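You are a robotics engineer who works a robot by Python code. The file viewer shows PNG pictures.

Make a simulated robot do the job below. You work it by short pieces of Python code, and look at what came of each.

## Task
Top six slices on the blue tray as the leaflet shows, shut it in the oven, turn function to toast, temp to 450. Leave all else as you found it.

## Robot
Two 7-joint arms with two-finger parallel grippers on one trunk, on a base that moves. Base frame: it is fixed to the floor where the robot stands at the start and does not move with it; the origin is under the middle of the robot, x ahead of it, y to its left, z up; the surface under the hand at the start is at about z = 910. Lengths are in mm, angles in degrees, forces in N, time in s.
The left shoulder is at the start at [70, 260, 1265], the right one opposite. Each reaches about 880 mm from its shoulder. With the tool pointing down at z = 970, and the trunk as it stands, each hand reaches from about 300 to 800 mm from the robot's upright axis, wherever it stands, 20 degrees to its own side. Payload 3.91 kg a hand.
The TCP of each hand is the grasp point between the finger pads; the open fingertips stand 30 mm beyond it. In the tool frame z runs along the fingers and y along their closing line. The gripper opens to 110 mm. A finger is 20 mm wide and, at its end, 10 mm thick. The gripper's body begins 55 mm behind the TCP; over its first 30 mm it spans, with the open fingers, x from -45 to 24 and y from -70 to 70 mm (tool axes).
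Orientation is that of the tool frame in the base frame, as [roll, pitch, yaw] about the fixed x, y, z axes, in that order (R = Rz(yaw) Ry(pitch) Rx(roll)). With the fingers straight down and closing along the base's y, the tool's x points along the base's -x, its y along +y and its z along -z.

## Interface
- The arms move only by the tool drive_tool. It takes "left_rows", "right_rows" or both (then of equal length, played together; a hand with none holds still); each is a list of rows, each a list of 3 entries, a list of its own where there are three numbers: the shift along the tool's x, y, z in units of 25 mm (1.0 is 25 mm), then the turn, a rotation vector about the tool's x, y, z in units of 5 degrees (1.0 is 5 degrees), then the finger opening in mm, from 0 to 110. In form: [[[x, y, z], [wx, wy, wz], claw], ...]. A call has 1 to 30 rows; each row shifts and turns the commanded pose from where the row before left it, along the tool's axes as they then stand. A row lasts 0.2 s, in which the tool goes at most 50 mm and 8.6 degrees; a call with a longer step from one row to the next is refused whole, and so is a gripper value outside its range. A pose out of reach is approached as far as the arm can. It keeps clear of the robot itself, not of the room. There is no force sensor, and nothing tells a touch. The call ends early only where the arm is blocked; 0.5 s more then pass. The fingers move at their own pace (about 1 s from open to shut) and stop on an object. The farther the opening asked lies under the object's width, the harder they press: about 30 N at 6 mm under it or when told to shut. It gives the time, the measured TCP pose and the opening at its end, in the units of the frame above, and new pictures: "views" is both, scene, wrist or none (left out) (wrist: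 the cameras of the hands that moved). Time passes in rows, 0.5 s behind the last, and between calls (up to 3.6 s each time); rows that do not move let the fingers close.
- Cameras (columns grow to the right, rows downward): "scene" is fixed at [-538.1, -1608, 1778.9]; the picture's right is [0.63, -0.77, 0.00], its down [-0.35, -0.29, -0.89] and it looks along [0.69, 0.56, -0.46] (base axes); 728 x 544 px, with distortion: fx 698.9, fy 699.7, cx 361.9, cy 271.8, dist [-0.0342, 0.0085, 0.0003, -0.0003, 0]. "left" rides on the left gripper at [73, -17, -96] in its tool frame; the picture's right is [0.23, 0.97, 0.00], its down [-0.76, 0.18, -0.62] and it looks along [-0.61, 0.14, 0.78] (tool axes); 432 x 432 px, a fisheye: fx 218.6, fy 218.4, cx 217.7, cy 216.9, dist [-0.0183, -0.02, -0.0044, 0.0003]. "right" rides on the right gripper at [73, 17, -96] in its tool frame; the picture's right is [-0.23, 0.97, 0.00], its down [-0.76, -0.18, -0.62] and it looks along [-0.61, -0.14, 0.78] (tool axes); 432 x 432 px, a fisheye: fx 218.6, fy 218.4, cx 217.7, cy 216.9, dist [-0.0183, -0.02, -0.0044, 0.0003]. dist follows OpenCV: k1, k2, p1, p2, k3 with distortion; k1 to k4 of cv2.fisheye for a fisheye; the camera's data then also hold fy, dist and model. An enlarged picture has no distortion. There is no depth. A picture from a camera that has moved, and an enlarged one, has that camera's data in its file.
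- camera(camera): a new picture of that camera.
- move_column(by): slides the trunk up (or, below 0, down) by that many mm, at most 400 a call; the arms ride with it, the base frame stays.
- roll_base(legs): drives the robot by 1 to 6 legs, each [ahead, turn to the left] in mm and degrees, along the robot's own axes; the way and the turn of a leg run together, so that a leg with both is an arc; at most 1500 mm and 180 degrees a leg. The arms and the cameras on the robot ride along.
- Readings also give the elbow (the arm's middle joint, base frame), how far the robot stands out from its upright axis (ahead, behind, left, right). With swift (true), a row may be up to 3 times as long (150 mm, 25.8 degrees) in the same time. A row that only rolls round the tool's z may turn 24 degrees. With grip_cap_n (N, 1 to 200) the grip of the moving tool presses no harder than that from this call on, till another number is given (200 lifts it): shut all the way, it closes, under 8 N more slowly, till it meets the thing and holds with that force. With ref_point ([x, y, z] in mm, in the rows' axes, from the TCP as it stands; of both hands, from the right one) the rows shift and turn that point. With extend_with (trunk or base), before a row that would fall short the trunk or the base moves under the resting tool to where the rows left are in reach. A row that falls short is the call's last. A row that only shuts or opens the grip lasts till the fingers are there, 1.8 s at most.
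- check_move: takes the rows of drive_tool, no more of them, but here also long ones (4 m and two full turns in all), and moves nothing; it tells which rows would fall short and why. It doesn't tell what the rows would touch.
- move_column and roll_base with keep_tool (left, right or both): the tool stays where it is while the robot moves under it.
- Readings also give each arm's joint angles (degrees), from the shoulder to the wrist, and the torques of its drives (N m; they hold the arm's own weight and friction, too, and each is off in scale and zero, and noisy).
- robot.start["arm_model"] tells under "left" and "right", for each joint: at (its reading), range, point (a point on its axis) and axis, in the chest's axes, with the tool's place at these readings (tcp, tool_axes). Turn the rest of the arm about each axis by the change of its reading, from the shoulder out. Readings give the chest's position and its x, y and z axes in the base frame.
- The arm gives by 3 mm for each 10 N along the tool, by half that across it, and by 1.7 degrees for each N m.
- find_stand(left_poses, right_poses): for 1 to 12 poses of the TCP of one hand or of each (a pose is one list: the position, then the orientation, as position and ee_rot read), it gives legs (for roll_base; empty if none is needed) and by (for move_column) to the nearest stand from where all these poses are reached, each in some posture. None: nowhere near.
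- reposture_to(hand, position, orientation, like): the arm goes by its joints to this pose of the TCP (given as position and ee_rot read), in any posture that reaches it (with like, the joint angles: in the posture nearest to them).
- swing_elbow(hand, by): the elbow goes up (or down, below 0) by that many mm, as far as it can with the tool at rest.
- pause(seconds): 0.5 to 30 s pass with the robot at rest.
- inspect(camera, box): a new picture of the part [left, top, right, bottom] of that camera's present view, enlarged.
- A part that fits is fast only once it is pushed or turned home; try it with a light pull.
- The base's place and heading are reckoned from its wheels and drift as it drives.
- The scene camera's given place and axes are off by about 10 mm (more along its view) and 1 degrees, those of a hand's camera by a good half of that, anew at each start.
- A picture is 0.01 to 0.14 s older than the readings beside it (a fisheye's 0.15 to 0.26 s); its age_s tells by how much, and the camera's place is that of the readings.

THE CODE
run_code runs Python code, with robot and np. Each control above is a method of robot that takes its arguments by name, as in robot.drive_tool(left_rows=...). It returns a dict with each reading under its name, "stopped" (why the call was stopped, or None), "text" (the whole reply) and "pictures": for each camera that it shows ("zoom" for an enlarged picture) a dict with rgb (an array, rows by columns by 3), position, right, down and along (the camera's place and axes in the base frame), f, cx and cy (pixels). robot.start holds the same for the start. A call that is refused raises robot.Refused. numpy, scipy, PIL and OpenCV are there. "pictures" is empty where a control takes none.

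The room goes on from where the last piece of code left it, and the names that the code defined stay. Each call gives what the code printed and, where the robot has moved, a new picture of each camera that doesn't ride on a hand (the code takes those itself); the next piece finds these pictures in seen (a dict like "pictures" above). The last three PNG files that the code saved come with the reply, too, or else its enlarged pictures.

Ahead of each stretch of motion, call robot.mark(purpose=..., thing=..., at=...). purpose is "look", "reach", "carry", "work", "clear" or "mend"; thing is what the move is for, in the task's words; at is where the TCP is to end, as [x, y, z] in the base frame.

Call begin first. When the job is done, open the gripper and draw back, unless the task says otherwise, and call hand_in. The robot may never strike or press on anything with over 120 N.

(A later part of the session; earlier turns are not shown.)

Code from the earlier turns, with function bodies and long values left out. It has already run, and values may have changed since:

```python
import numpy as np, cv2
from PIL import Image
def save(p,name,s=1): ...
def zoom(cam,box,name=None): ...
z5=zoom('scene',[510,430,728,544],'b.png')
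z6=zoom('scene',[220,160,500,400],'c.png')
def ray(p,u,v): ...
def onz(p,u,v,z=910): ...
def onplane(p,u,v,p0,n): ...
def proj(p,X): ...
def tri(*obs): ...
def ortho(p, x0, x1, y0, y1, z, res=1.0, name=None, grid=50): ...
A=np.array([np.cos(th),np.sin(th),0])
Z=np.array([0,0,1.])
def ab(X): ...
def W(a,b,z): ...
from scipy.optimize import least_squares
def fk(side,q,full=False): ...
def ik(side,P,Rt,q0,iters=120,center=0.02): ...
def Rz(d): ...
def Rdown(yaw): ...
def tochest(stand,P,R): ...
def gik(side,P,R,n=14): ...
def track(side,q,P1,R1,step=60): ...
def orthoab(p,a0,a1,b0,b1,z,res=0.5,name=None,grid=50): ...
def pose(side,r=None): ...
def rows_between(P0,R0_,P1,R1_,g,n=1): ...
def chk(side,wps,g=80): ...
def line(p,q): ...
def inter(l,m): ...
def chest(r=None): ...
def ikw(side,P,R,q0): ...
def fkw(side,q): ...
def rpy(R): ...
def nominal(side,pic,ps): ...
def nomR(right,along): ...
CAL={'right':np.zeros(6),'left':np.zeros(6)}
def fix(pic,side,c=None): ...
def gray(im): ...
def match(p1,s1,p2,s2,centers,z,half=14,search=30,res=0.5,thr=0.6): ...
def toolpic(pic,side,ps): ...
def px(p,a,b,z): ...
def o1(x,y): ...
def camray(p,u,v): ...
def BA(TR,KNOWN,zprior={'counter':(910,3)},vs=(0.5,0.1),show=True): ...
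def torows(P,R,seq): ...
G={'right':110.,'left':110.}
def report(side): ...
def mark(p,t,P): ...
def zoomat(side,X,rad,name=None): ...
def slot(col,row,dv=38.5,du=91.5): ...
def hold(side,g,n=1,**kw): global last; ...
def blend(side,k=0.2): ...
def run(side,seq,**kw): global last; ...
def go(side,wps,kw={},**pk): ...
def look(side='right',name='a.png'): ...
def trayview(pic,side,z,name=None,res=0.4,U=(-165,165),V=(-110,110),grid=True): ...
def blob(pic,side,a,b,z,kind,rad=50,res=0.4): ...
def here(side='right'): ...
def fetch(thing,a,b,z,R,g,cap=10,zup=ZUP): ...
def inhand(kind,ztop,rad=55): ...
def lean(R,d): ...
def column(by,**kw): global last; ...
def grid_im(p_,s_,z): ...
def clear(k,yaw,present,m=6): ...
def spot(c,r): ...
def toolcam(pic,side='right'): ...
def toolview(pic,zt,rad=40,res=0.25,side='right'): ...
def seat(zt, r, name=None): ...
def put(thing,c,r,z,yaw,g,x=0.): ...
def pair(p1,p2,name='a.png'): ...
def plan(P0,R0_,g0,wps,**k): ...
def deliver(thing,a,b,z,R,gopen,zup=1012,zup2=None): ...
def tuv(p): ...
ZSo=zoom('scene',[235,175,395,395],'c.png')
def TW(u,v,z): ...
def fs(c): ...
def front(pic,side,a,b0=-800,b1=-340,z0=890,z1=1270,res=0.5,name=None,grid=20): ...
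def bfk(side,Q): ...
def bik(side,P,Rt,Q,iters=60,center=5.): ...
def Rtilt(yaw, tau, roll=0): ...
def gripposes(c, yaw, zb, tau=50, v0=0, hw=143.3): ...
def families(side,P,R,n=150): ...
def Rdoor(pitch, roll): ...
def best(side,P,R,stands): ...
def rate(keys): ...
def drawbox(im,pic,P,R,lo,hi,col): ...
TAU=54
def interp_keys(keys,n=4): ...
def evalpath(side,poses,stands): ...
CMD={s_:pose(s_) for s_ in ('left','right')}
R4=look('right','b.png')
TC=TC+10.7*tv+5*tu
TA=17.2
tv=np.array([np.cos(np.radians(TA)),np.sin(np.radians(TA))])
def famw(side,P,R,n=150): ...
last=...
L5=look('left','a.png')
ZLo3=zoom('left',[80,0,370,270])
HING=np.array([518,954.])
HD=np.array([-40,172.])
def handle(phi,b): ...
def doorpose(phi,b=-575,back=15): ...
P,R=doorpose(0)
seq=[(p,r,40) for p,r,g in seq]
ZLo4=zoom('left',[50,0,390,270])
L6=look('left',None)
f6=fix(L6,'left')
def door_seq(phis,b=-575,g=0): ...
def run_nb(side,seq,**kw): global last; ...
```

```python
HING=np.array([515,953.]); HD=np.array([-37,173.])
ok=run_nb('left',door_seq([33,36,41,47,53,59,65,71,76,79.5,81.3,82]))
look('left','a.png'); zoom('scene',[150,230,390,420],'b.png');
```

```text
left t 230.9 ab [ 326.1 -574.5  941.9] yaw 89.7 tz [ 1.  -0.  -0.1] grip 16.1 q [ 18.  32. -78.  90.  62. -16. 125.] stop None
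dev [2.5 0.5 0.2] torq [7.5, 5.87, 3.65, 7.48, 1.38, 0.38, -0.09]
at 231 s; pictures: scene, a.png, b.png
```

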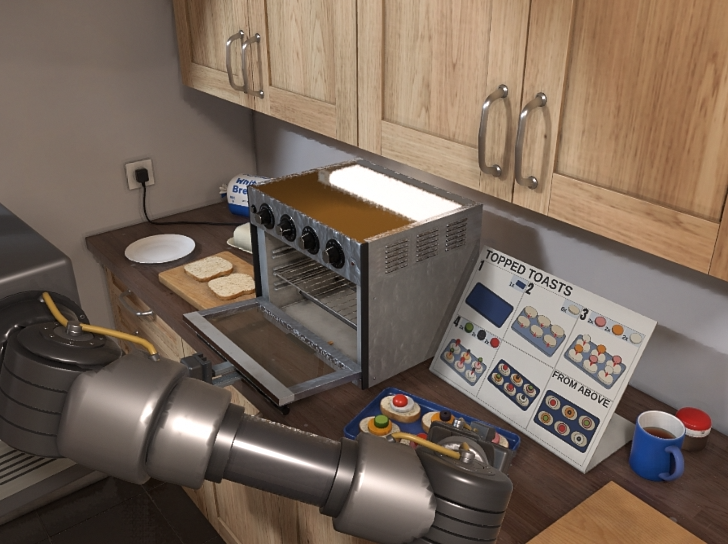

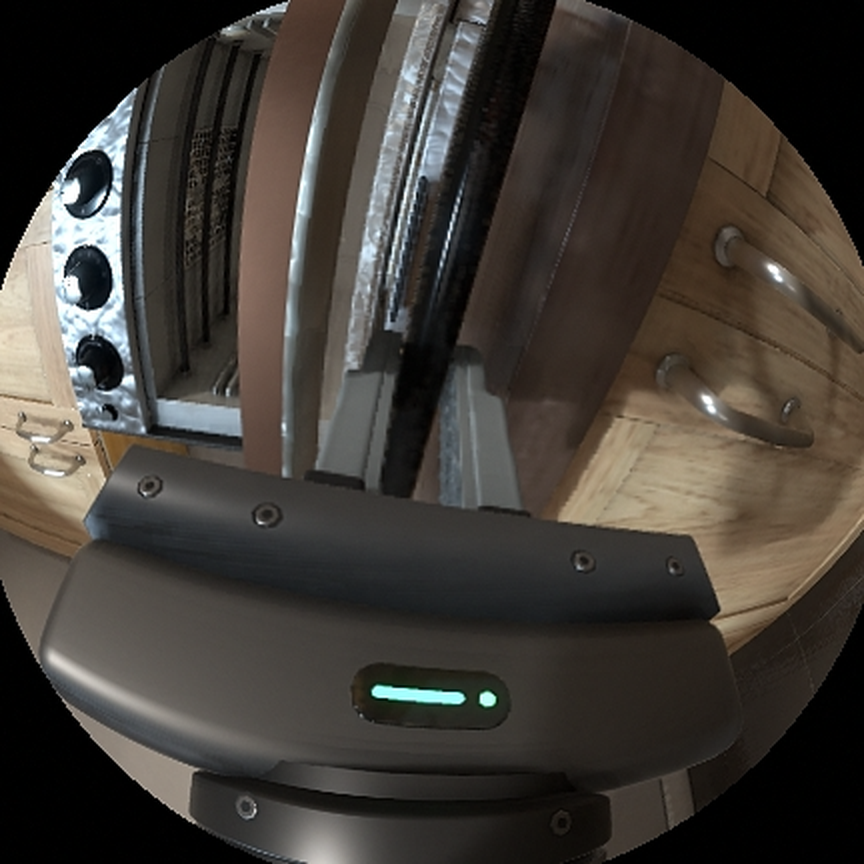

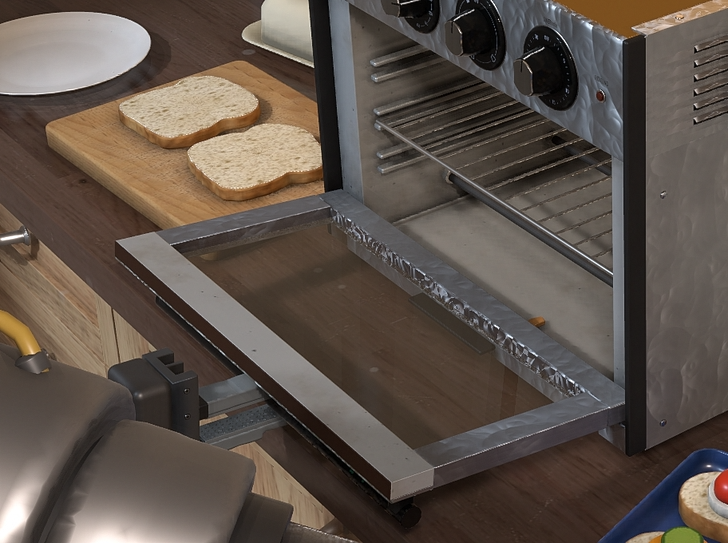

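```python
mark('clear','oven door handle',CMD['left'][0]-70*CMD['left'][1][:,2])
Pdoor=CMD['left']
hold('left',28)
look('left','a.png'); zoom('scene',[150,230,390,420],'b.png'); print(last['left_joint torques'])
```

```text
left t 231.9 ab [ 322.7 -574.3  941.5] yaw 89.7 tz [ 1.  -0.  -0.1] grip 27.5 q [ 17.  32. -78.  90.  62. -16. 125.] stop None
[11.61, 4.66, 4.8, 7.53, 1.3, 0.81, 0.0]
at 232 s; pictures: scene, a.png, b.png
```

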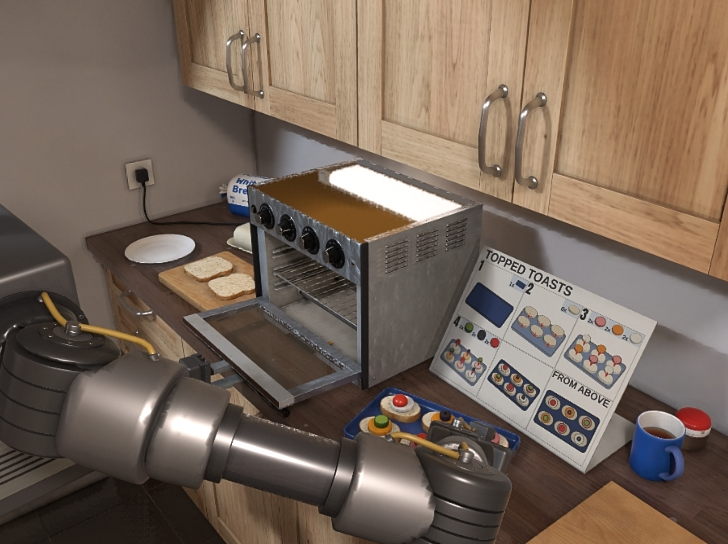

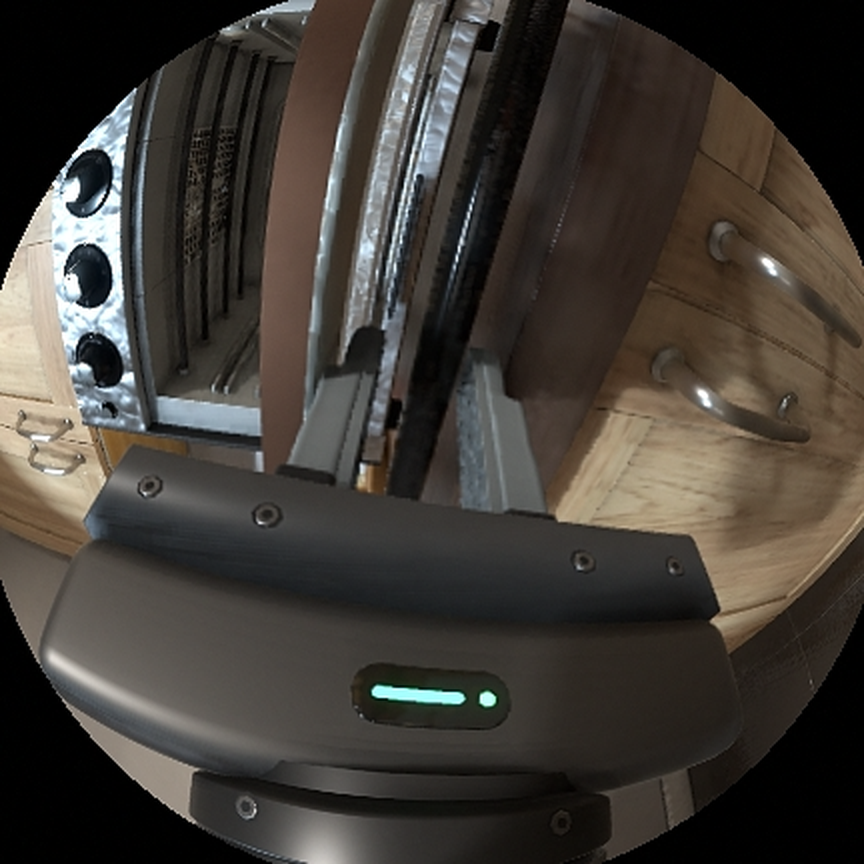

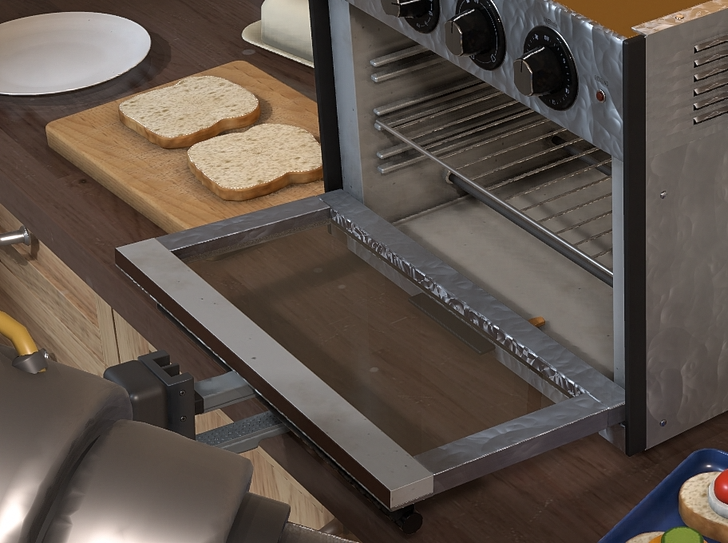

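```python
L7=look('left',None); f7=fix(L7,'left')
print([ab(onz(f7,u/2,v/2,907)) for u,v in ((590,130),(548,262),(515,365))], ab(f7['position']))
print([ab(onz(fix(L5,'left'),u/2,v/2,907)) for u,v in ((850,400),(780,515),(735,572))])
print([ab(onz(fix(R4,'right'),u/2,v/2,907)) for u,v in ((400,60),(440,190),(490,380),(520,560))])
zoom('left',[190,90,320,220],'a.png');
```

```text
[array([ 356.9, -666.3,  907. ]), array([ 356.7, -618.6,  907. ]), array([ 354. , -579.9,  907. ])] [ 224.3 -647.8  960.8]
[array([ 347.4, -618.5,  907. ]), array([ 341.8, -525.9,  907. ]), array([ 337.4, -468.4,  907. ])]
[array([ 347.8, -997.3,  907. ]), array([ 347.6, -931.6,  907. ]), array([ 346.3, -829.1,  907. ]), array([ 350.7, -658.1,  907. ])]
at 232 s; pictures: a.png
```

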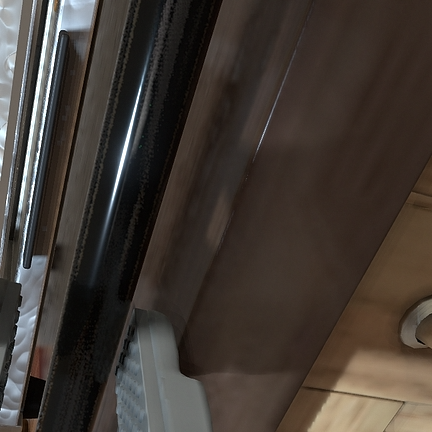

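```python
ZLo5=zoom('left',[20,0,170,235]); 
P,R=CMD['left']
mark('work','oven door',P-8*A-12*Z)
seq=[(P-a_*A-z_*Z,R,28) for a_,z_ in ((3,1),(6.5,3),(8,6),(8,9),(9,11),(12,12),(20,12),(36,11),(54,9),(66,7),(72,6))]
ok=run('left',seq)
look('left','a.png'); ZSo2=zoom('scene',[150,200,390,420],'b.png')
```

```text
left t 234.6 ab [ 252.8 -574.7  937.2] yaw 89.7 tz [ 1.  -0.  -0.1] grip 27.8 q [ 11.  35. -82.  97.  70. -13. 119.] stop None
at 235 s; pictures: scene, a.png, b.png
```

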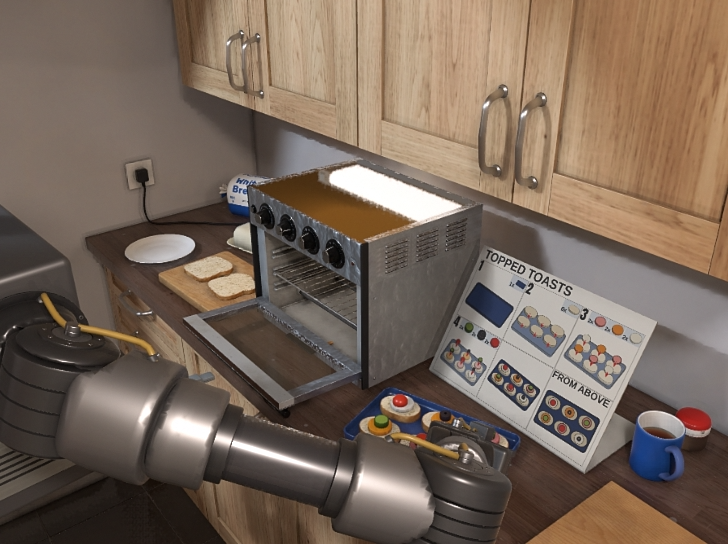

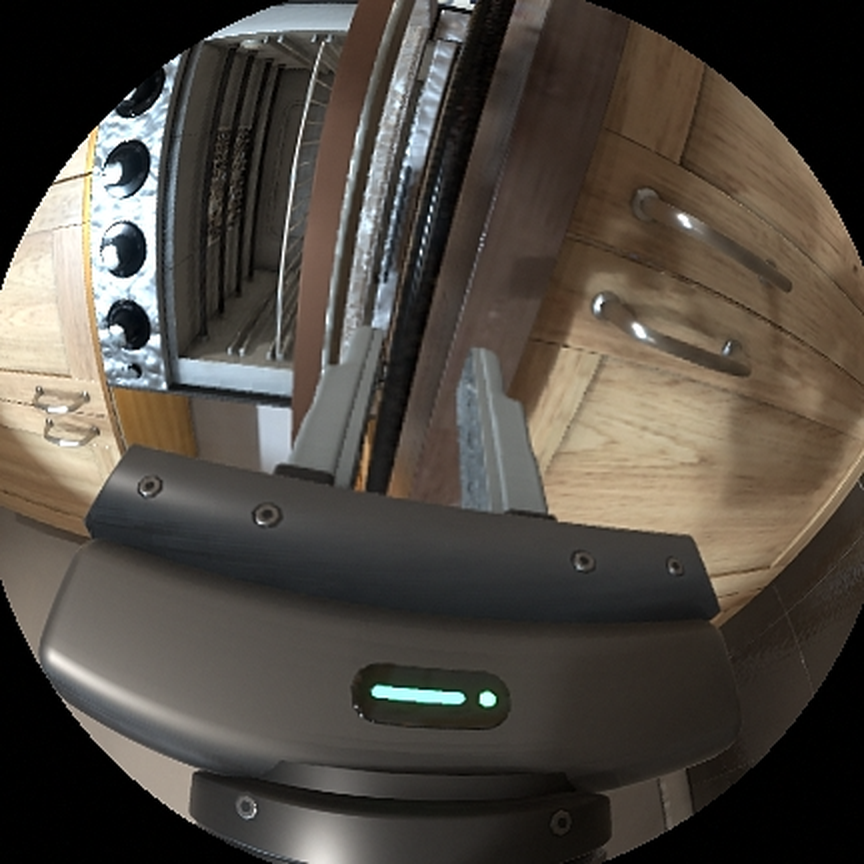

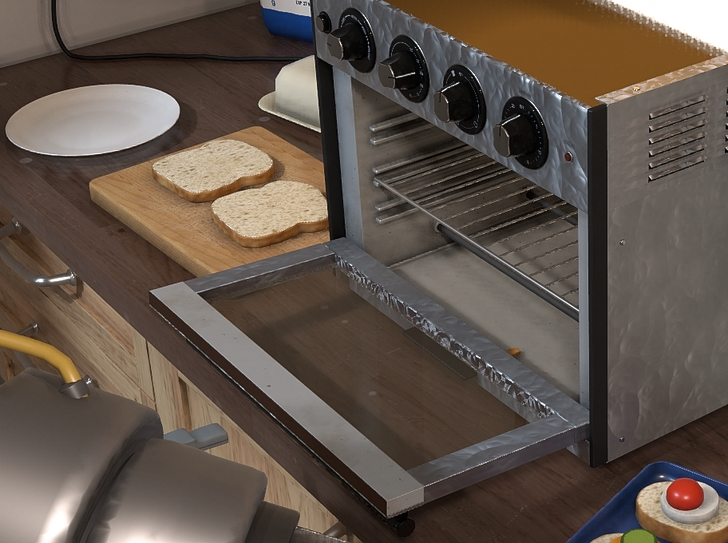

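```python
ZLo6=zoom('left',[40,5,190,205],'c.png')
# refit the scene camera into the present frame
def fp(b,z,a=513): return W(a,b,z)
old=CAL['scene'].copy()
def oldpt(p,u,v,a): return ab(onplane(fix(p,'scene',old),u,v,a*A,A))
KP2=[(ZSo,458,217,W(512.5,-753.5,1200.5),1.5),(z6,153,127,W(511,-452,1200.5),3),(z6,200,153,W(511,-534,1200.5),3),(z6,252,181,W(511,-616,1200.5),3),(z6,308,211,W(511,-698,1200.5),3),
     (ZSo,421,319,W(478,-752,1126),2),(z5,361,405,W(626+12,-1283,937.5),4),(z5,337,324,W(679+12,-1236,921),4)]
def fs2(c):
    out=[(c-old)/np.array([20,20,20,.3,.3,.3])]
    for p,u,v,X,s in KP2:
        o,d=ray(fix(p,'right',c),u,v); e=X-o; out.append((e-d*(e@d))/s)
    return np.concatenate(out)
s=least_squares(fs2,old); CAL['scene']=s.x; print(s.x,fs2(s.x))
front(ZLo6,'left',528,name='a.png'); front(ZSo2,'scene',528,name='b.png'); print(ab(fix(ZLo6,'left')['position']),ab(fix(ZSo2,'scene')['position']))
```

```text
[-19.8   2.6   6.3   0.2   0.1   0.2] [ 0.5 -0.   0.4  0.4 -0.  -0.  -0.2 -0.3 -0.7  0.2  0.2  0.6  0.1  0.1  0.4 -0.1  0.2  0.1 -0.4  0.2 -0.3  0.3 -0.2  0.1  0.3  0.1  0.3 -0.   0.2  0. ]
[ 153.5 -647.2  955. ] [ -193.1 -1670.4  1773.8]
at 235 s; pictures: c.png, a.png, b.png
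```

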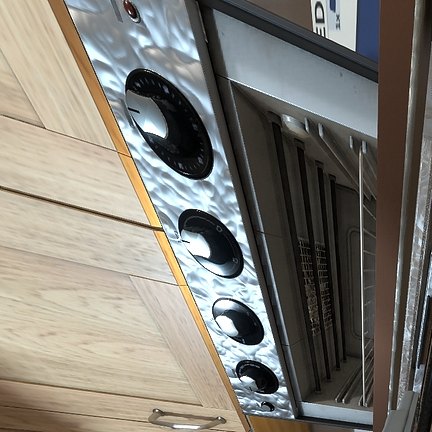

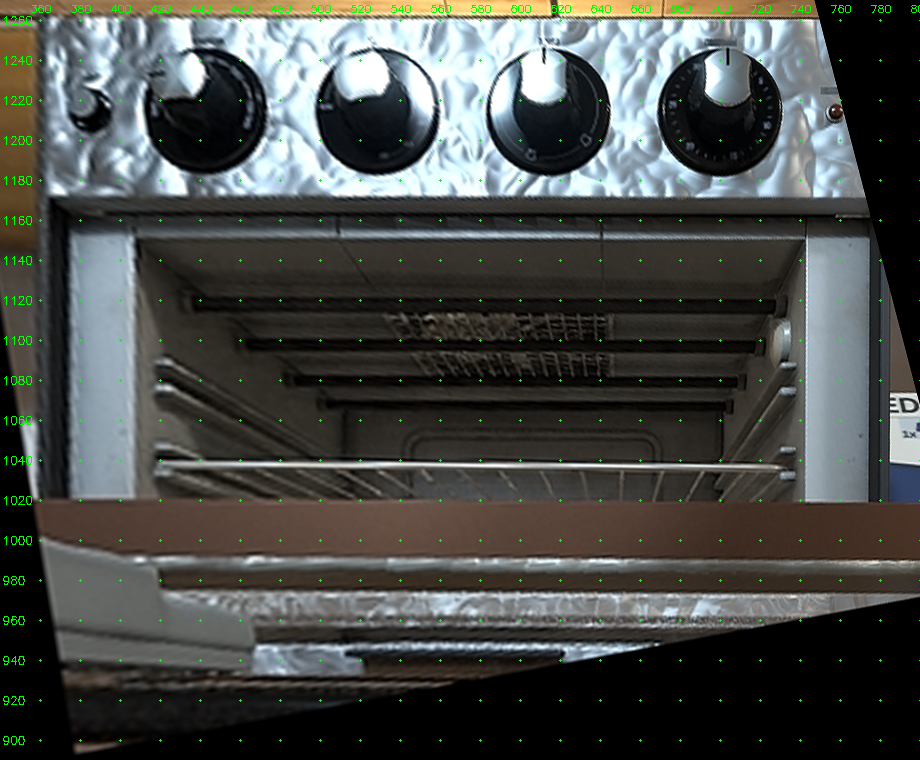

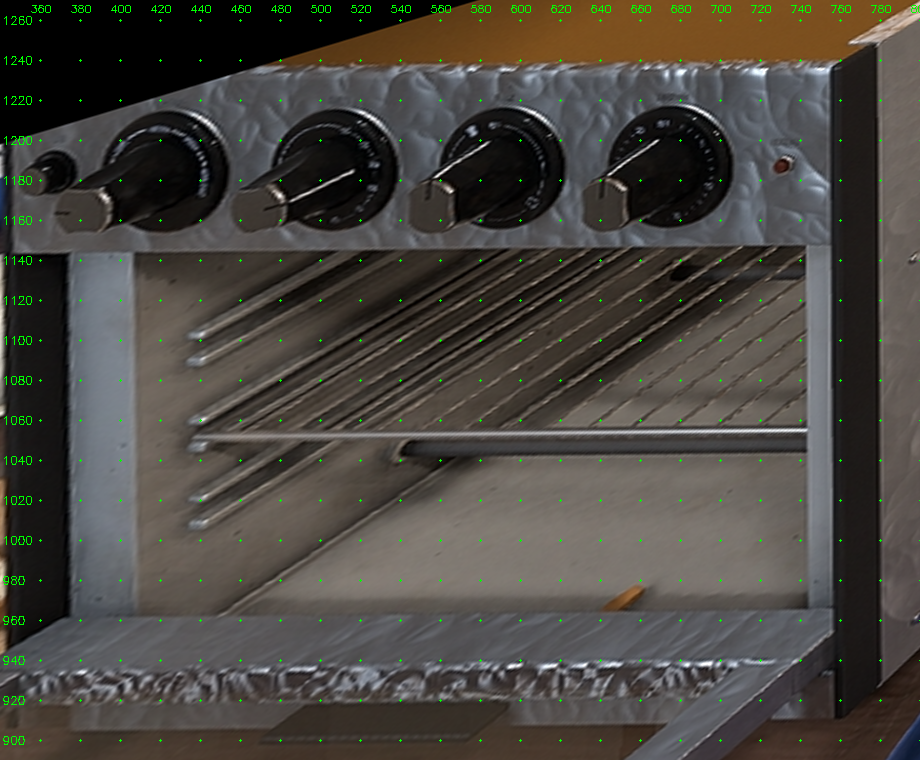

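```python
Rr=Rdoor(15,-90); BAR=W(541,-575,1040.4); Pr=BAR-21*Rr[:,2]
w=[(W(262,-575,1085),Rdoor(12,-90),22),(Pr-70*Rr[:,2],Rr,22),(Pr,Rr,22)]
print(chk('left',[x[:2] for x in w]+[(Pr-90*A,Rr)])['text'])
mark('reach','oven rack',Pr)
ok=go('left',w,rad=45,vend=3)
look('left','a.png'); zoom('scene',[200,215,380,350],'b.png'); zoom('left',[160,100,280,220],'c.png');
```

```text
every row is in reach
left t 238.1 ab [ 519.7 -574.2 1045.1] yaw 89.7 tz [ 1.  -0.  -0.3] grip 21.8 q [ 40.  29. -65.  82.  23. -36. 140.] stop None
at 238 s; pictures: scene, a.png, b.png, c.png
```

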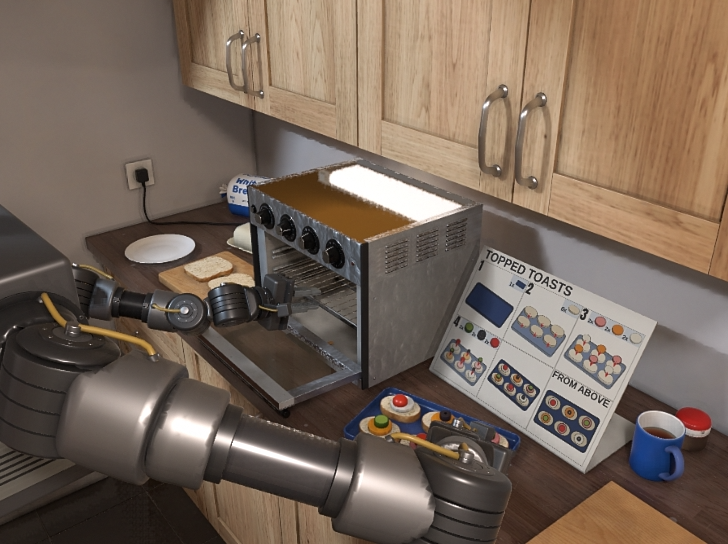

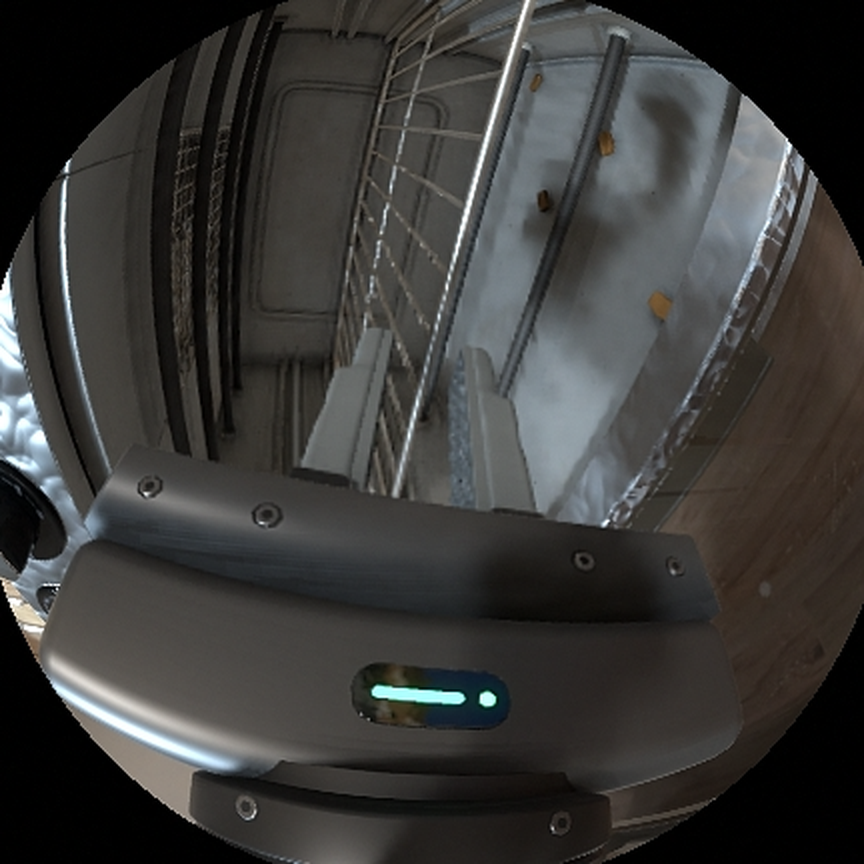

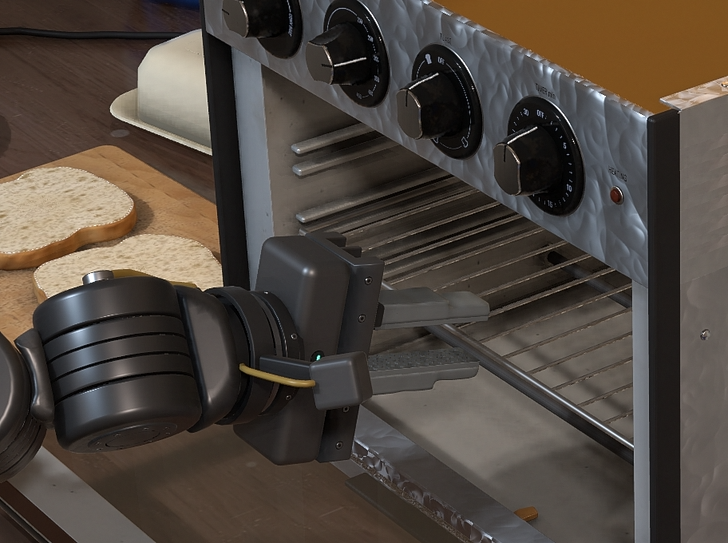

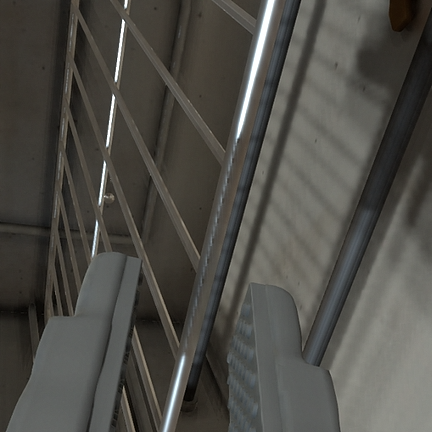

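```python
zb0=zoom('scene',[255,255,365,335])
hold('left',0,grip_cap_n=12)
print(last['left_joint torques'])
mark('work','oven rack',Pr-85*A)
P,R=CMD['left']
ok=run_nb('left',[(P-d*A,R,0) for d in (2,5,8)])
zb1=zoom('scene',[255,255,365,335],'b.png'); save(zb0,'a.png'); look('left','c.png');
```

```text
left t 239.8 ab [ 519.4 -574.2 1045.4] yaw 89.6 tz [ 1.  -0.  -0.2] grip 6.2 q [ 40.  29. -65.  82.  24. -36. 140.] stop None
[19.48, 3.85, 6.93, 7.66, 1.16, 0.42, 0.05]
left t 240.7 ab [ 512.5 -574.4 1046.4] yaw 89.8 tz [ 1.  -0.  -0.2] grip 6.2 q [ 40.  30. -66.  83.  25. -36. 140.] stop None
dev [-0.   0.4  0.7] torq [18.24, 3.78, 6.57, 6.97, 1.25, 0.39, -0.08]
at 241 s; pictures: scene, b.png, a.png, c.png
```

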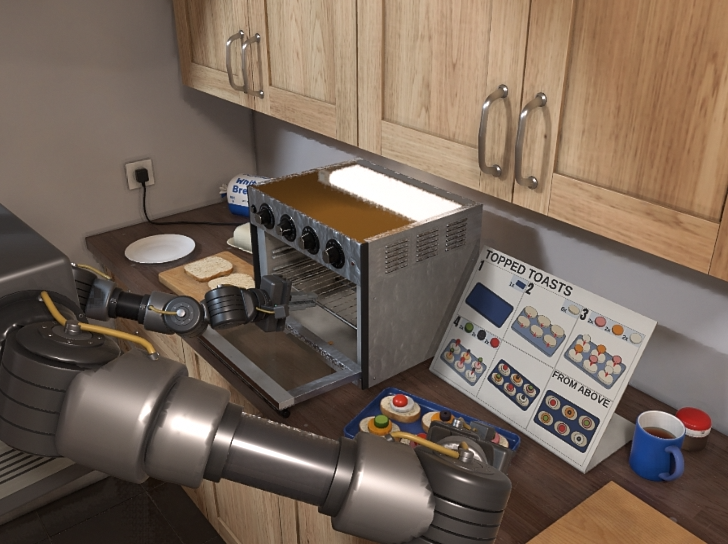

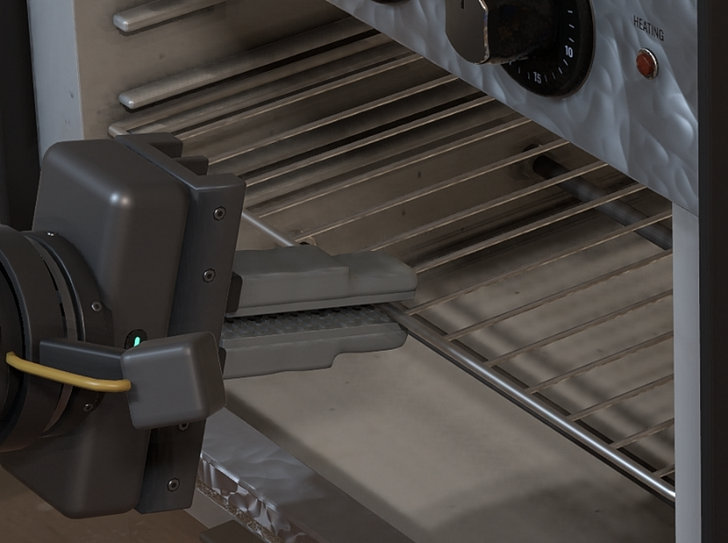

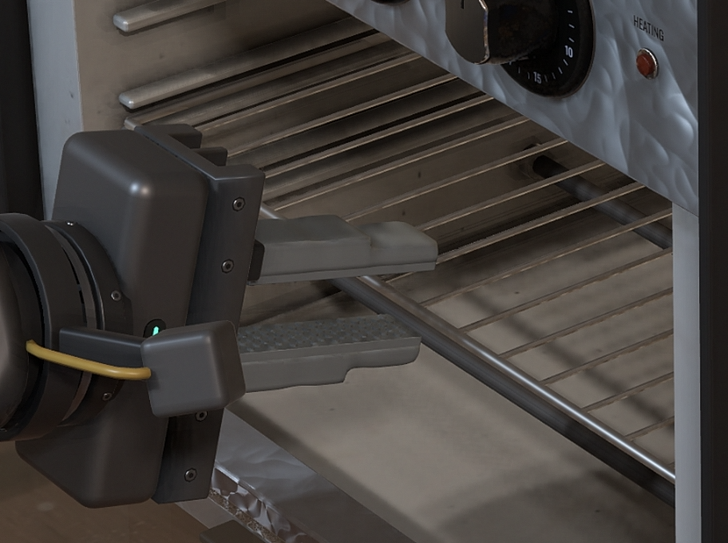

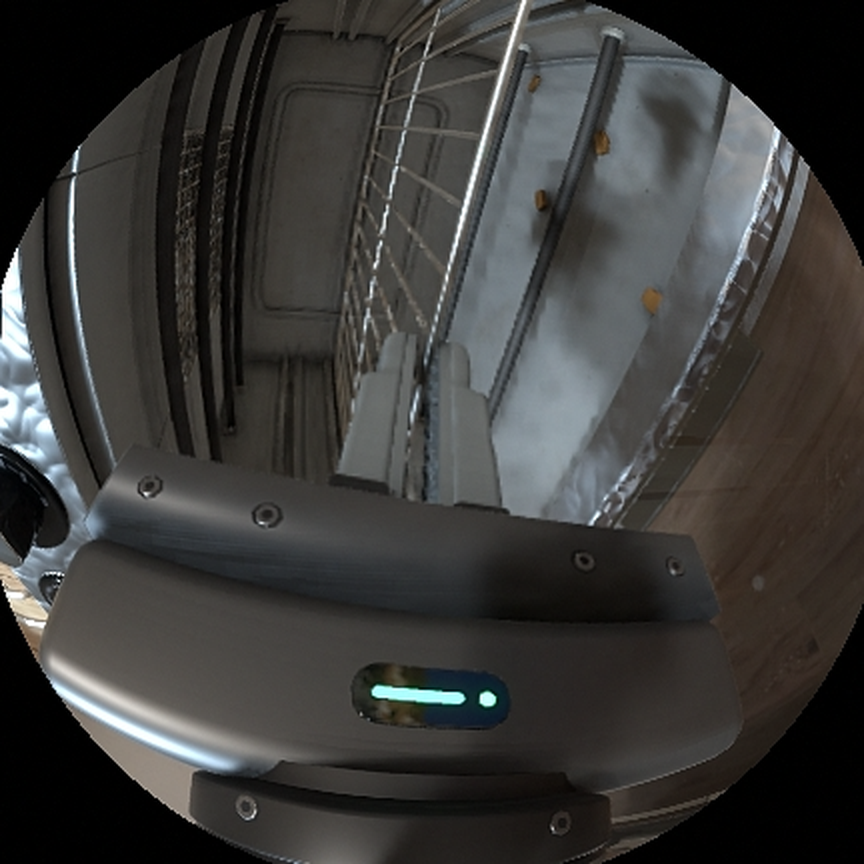

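```python
P,R=CMD['left']
seq=plan(P,R,0,[(P-97*A,R,0)],vmax=16,acc=8,vend=3)
ok=run_nb('left',seq)
look('left','a.png'); zoom('scene',[200,215,380,370],'b.png');
```

```text
left t 242.9 ab [ 415.9 -575.2 1046.7] yaw 89.9 tz [ 1.  -0.  -0.3] grip 6.2 q [ 32.  36. -70. 103.  41. -43. 128.] stop None
dev [ 0.4 -0.4  1. ] torq [14.19, 5.83, 6.29, 7.66, 0.81, 0.35, 0.05]
at 243 s; pictures: scene, a.png, b.png
```

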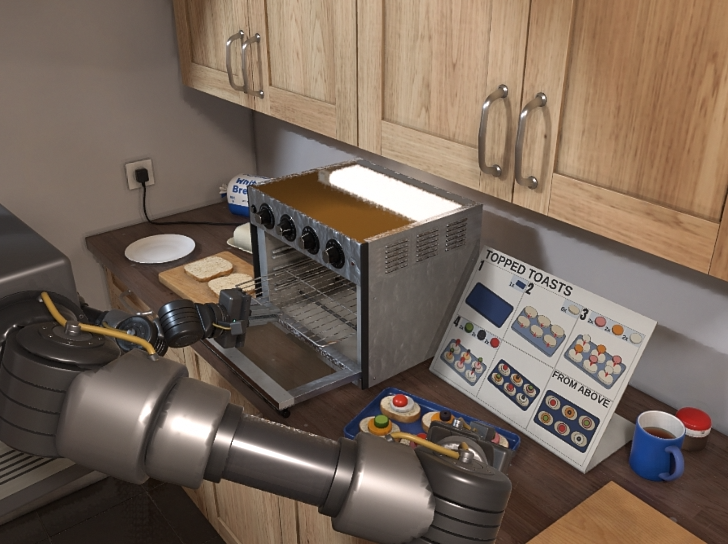

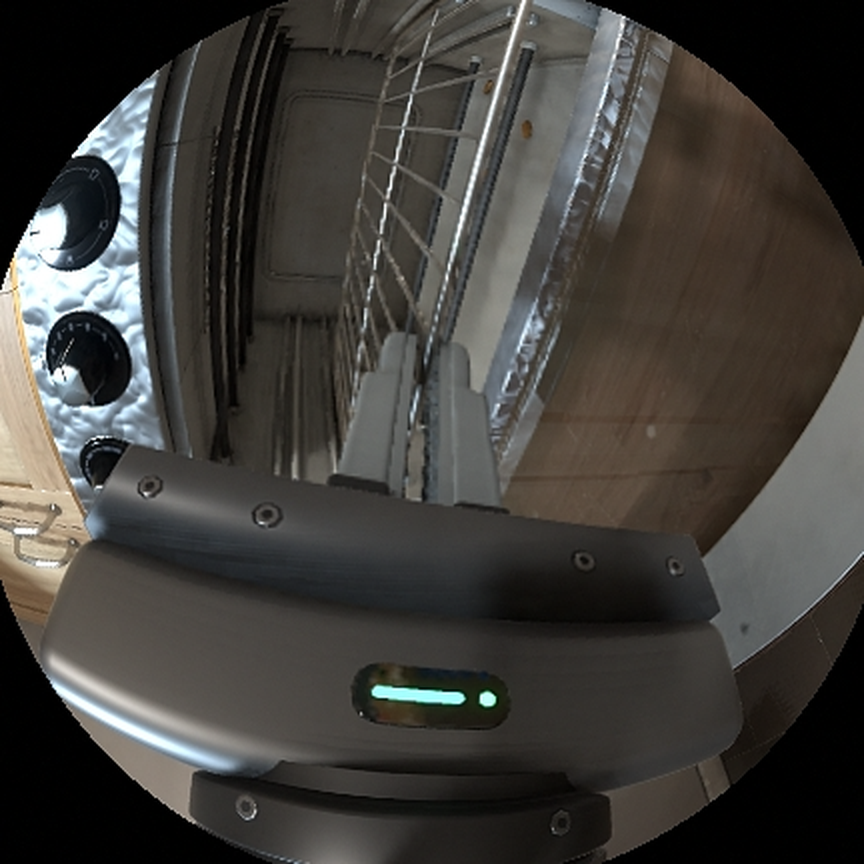

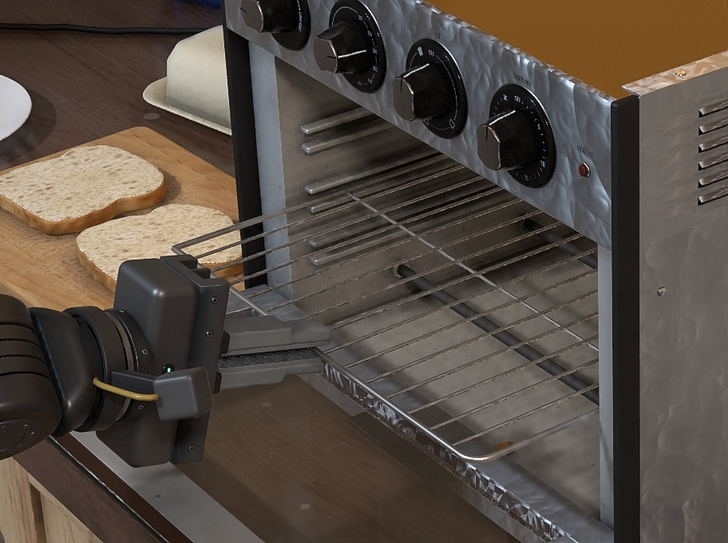

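```python
Prack=CMD['left']
mark('clear','oven rack',W(362,-580,1066))
hold('left',20)
gp=gripposes(TC,TA,907,tau=TAU)
Pg,Rg=gp['left']; Pwl=Pg-70*Rg[:,2]+25*Z; print(ab(Pg),ab(Pwl))
wl=[(W(365,-578,1062),Rdoor(16,-90),20),(W(345,-700,1115),Rtilt(8,62,-35),14),(W(392,-850,1065),Rtilt(TA,TAU,0),14),(Pwl,Rg,14)]
CARRY=[(TC,TA,907),(TC-8*tv,TA,990),((425,-925),12,1062),((400,-765),4,1062),((400,-575),0,1062),((519,-575),0,1056),((519,-575),0,1043)]
seq=plan(*CMD['left'],20,wl,rad=50); print(len(seq))
print(robot.check_move(left_rows=torows(*CMD['left'],seq[:30]))['text'])
print(chk('left',[x[:2] for x in wl]+[gripposes(*k,tau=TAU)['left'] for k in CARRY])['text'])
print(chk('right',[gripposes(*k,tau=TAU)['right'] for k in CARRY])['text'])
```

```text
left t 243.7 ab [ 416.  -575.3 1046.4] yaw 89.9 tz [ 1.  -0.  -0.3] grip 19.7 q [ 32.  36. -70. 103.  41. -43. 128.] stop None
[ 468.6 -830.9  939.2] [ 414.5 -847.7 1005.4]
17
left hand would fall short: row 10, 11, 12, 13, 14 (row 10: the arm would meet the robot's body; short by 29.0 mm and 7.0 degrees; another posture of the arm reaches the last pose; with extend_with the robot looks for a place from which the rows are in reach)
left hand would fall short: row 2, 3, 4, 5 (row 2: the arm would meet the robot's body; short by 15.0 mm and 6.0 degrees; another posture of the arm reaches the last pose; with extend_with the robot looks for a place from which the rows are in reach)
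every row is in reach
at 244 s; pictures: scene
```

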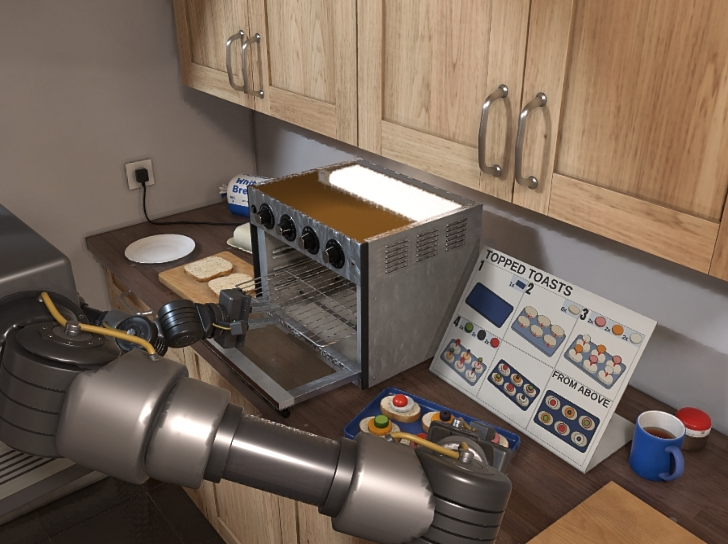

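```python
np.set_printoptions(precision=0,suppress=True)
for P,R,g in wl[1:]+[(Pg,Rg,0)]:
    print(ab(P),[(round(m),q,el) for m,q,el in famw('left',P,R)[:3]])
print(last['left_elbow'],ab(last['left_elbow']),ab(last['chest position']))
def tryp(w): 
    t=chk('left',[x[:2] for x in w])['text']; print(t[:170]); return 'every' in t
w0=(W(365,-578,1062),Rdoor(16,-90),20)
tryp([w0,(W(365,-700,1085),Rtilt(-12,60,-45)),(W(392,-850,1050),Rtilt(0,TAU,0)),(Pwl,Rg),(Pg,Rg)])
tryp([w0,(W(400,-600,1110),Rtilt(0,50,-30)),(W(420,-740,1110),Rtilt(0,50,0)),(W(415,-850,1060),Rtilt(10,TAU,0)),(Pwl,Rg),(Pg,Rg)])
tryp([w0,(W(365,-780,1062),Rtilt(-15,70,-90)),(W(392,-850,1050),Rtilt(0,TAU,0)),(Pwl,Rg),(Pg,Rg)])
tryp([w0,(Pg,Rg)])
```

```text
[ 345. -700. 1115.] [(16, array([  67.,   26., -102.,  121.,    5.,  -99.,  132.]), array([ 179., -416., 1250.])), (15, array([  46.,   23.,  -66.,  121.,  -43., -100.,  147.]), array([ 126., -437., 1154.])), (4, array([ 11., -19., -33., 119.,  75., -48., -24.]), array([ -36., -706., 1051.]))]
[ 392. -850. 1065.] [(16, array([ 54.,  -1., -84.,  87.,  -0., -99.,  92.]), array([ 175., -592., 1176.])), (15, array([  58.,   -3.,  -97.,   85.,   38., -100.,   67.]), array([ 184., -603., 1189.])), (15, array([  51.,   -4.,  -72.,   85.,  -38., -100.,  118.]), array([ 167., -607., 1166.]))]
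[ 414. -848. 1005.] [(20, array([ 53.,  -3., -89.,  76.,   1., -89.,  97.]), array([ 170., -602., 1169.])), (18, array([ 56.,  -5., -85.,  73., -35., -88., 127.]), array([ 180., -614., 1186.])), (17, array([ 50.,  -6., -94.,  71.,  44., -87.,  58.]), array([ 153., -624., 1151.]))]
[ 469. -831.  939.] [(15, array([ 52.,  -8., -91.,  52.,   2., -70.,  98.]), array([ 162., -635., 1165.])), (11, array([ 43., -12., -79.,  47.,  33., -64.,  59.]), array([ 124., -663., 1131.]))]
[-53.0, -358.7, 1123.3] [  25. -362. 1123.] [-188. -838. 1393.]
every row is in reach
every row is in reach
every row is in reach
every row is in reach
at 244 s; pictures: scene
```

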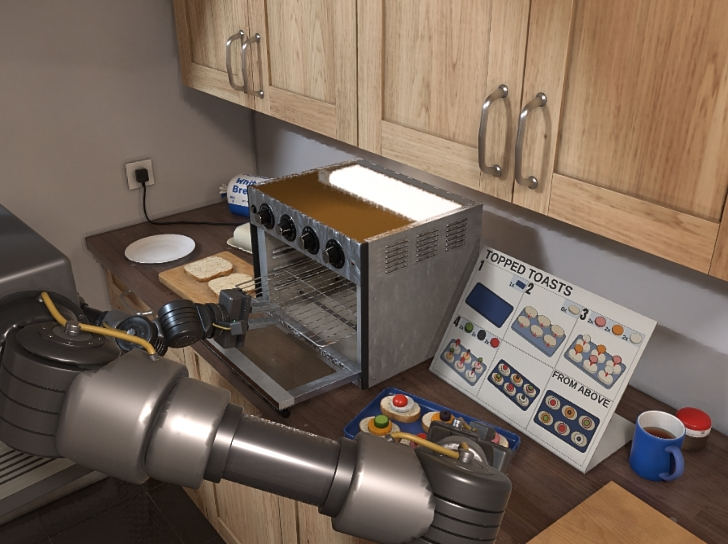

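```python
wl=[w0,(W(365,-700,1085),Rtilt(-12,60,-45),14),(W(392,-850,1050),Rtilt(3,TAU,0),14),(Pwl,Rg,14)]
ok1=tryp(wl+[gripposes(*k,tau=TAU)['left'] for k in CARRY])
seq=plan(*CMD['left'],20,wl,rad=50); t=robot.check_move(left_rows=torows(*CMD['left'],seq))['text']; print(len(seq),t)
np.set_printoptions(precision=1,suppress=True)
if 'every' in t:
    mark('reach','blue tray',Pg)
    ok=run('left',seq)
    L8=look('left','a.png'); print(last['text'])
```

```text
every row is in reach
19 every row is in reach
left t 248.0 ab [ 413.5 -847.5 1004.3] yaw 17.3 tz [ 0.8  0.2 -0.6] grip 13.9 q [ 53.  -3. -91.  75.  12. -89.  87.] stop None
time: 248.0
left_position: [221.9, -916.5, 1004.3]
left_ee_rot: [-180.0, 54.0, -175.1]
left_grip_width: 13.9
left_joint angles: [52.8, -2.8, -91.2, 75.1, 11.8, -88.6, 87.4]
left_joint torques: [19.62, -7.0, 6.81, 5.27, 0.83, 0.06, -0.09]
left_elbow: [33.5, -627.3, 1164.3]
right_position: [245.2, -1201.4, 1005.3]
right_ee_rot: [180.0, 54.0, -175.2]
right_grip_width: 13.8
right_joint angles: [65.6, 50.0, -100.9, 89.3, -2.8, -27.7, 91.0]
right_joint torques: [18.84, 4.4, 8.32, 1.24, 1.48, 0.08, -0.05]
right_elbow: [-136.4, -1349.2, 1278.3]
left joints allow a turn about the tool's z of: [360.0, -150.0]
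trunk travel left (down, up): [-903.0, 37.0]
robot x, y, heading: [-362.0, -778.2, -8.8]
stands out: [699.0, 284.0, 323.0, 606.0]
chest position: [-363.3, -778.9, 1393.4]
chest axes: [[0.9889, -0.1486, -0.0002], [0.1486, 0.9889, 0.0003], [0.0001, -0.0004, 1.0]]
at 248 s; pictures: scene, a.png
```

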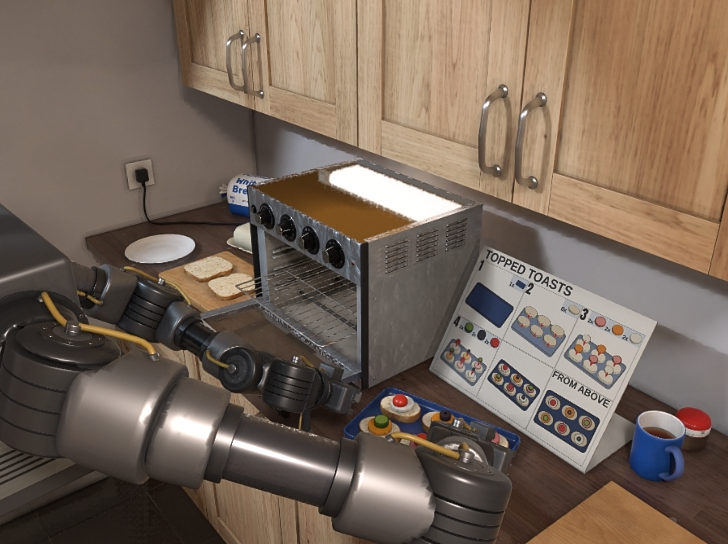

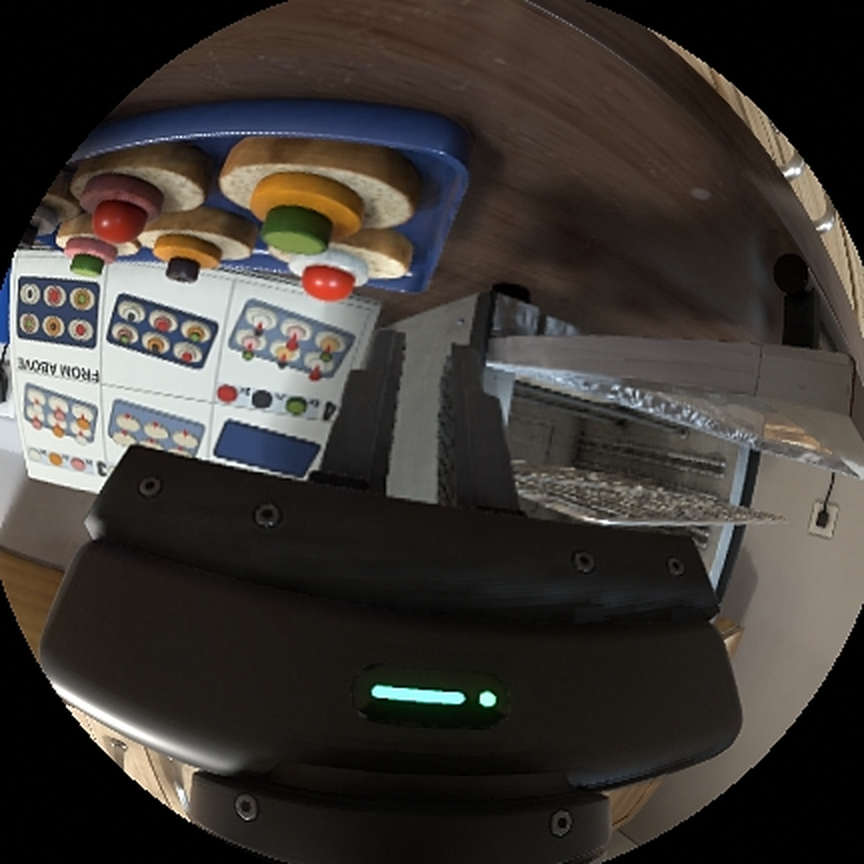

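```python
def overlay_tray(pic,side,name,zb=907,c=None,yaw=None,rot180=True,s=2):
    c=TC if c is None else np.array(c); yaw=TA if yaw is None else yaw
    u=np.array([np.sin(np.radians(yaw)),-np.cos(np.radians(yaw))]); v=np.array([np.cos(np.radians(yaw)),np.sin(np.radians(yaw))])
    im=cv2.resize(pic['rgb'].astype(np.uint8),None,fx=s,fy=s,interpolation=cv2.INTER_CUBIC); f=fix(pic,side)
    out=[]
    for su,sv,t0 in ((1,1,0),(-1,1,90),(-1,-1,180),(1,-1,270)):
        for t in np.radians(np.linspace(t0,t0+90,5)): out.append((su*130+15*np.cos(t),sv*70.5+15*np.sin(t)))
    out=np.array(out+[out[0]]); pts=np.concatenate([np.linspace(p,q,max(2,int(np.linalg.norm(q-p)/10))) for p,q in zip(out[:-1],out[1:])])
    for z,col in ((zb+16,(0,255,0)),):
        X=np.array([W(*(c+p[0]*u+p[1]*v),z) for p in pts])
        for x,y in proj(f,X)*s+(s-1)/2:
            if abs(x)<5000 and abs(y)<5000: cv2.circle(im,(int(x),int(y)),2,col,-1)
    if rot180: im=im[::-1,::-1]
    if name: Image.fromarray(np.ascontiguousarray(im)).save(name)
ZLt3=zoom('left',[130,35,260,165]); ZRt3=zoom('right',[170,45,300,175])
overlay_tray(ZLt3,'left','a.png'); overlay_tray(ZRt3,'right','b.png')
for p,s_ in((ZLt3,'left'),(ZRt3,'right')):
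    o=ab(fix(p,s_)['position']); print(tuv(o),o[2])
Image.fromarray(np.hstack([trayview(ZLt3,'left',923,res=0.3,U=(-165,-45)),trayview(ZRt3,'right',923,res=0.3,U=(45,165))])).save('c.png')
```

```text
[-134.8 -198.9] 1002.771321518949
[ 129.3 -189.9] 988.772392833077
at 248 s; pictures: a.png, b.png, c.png
```

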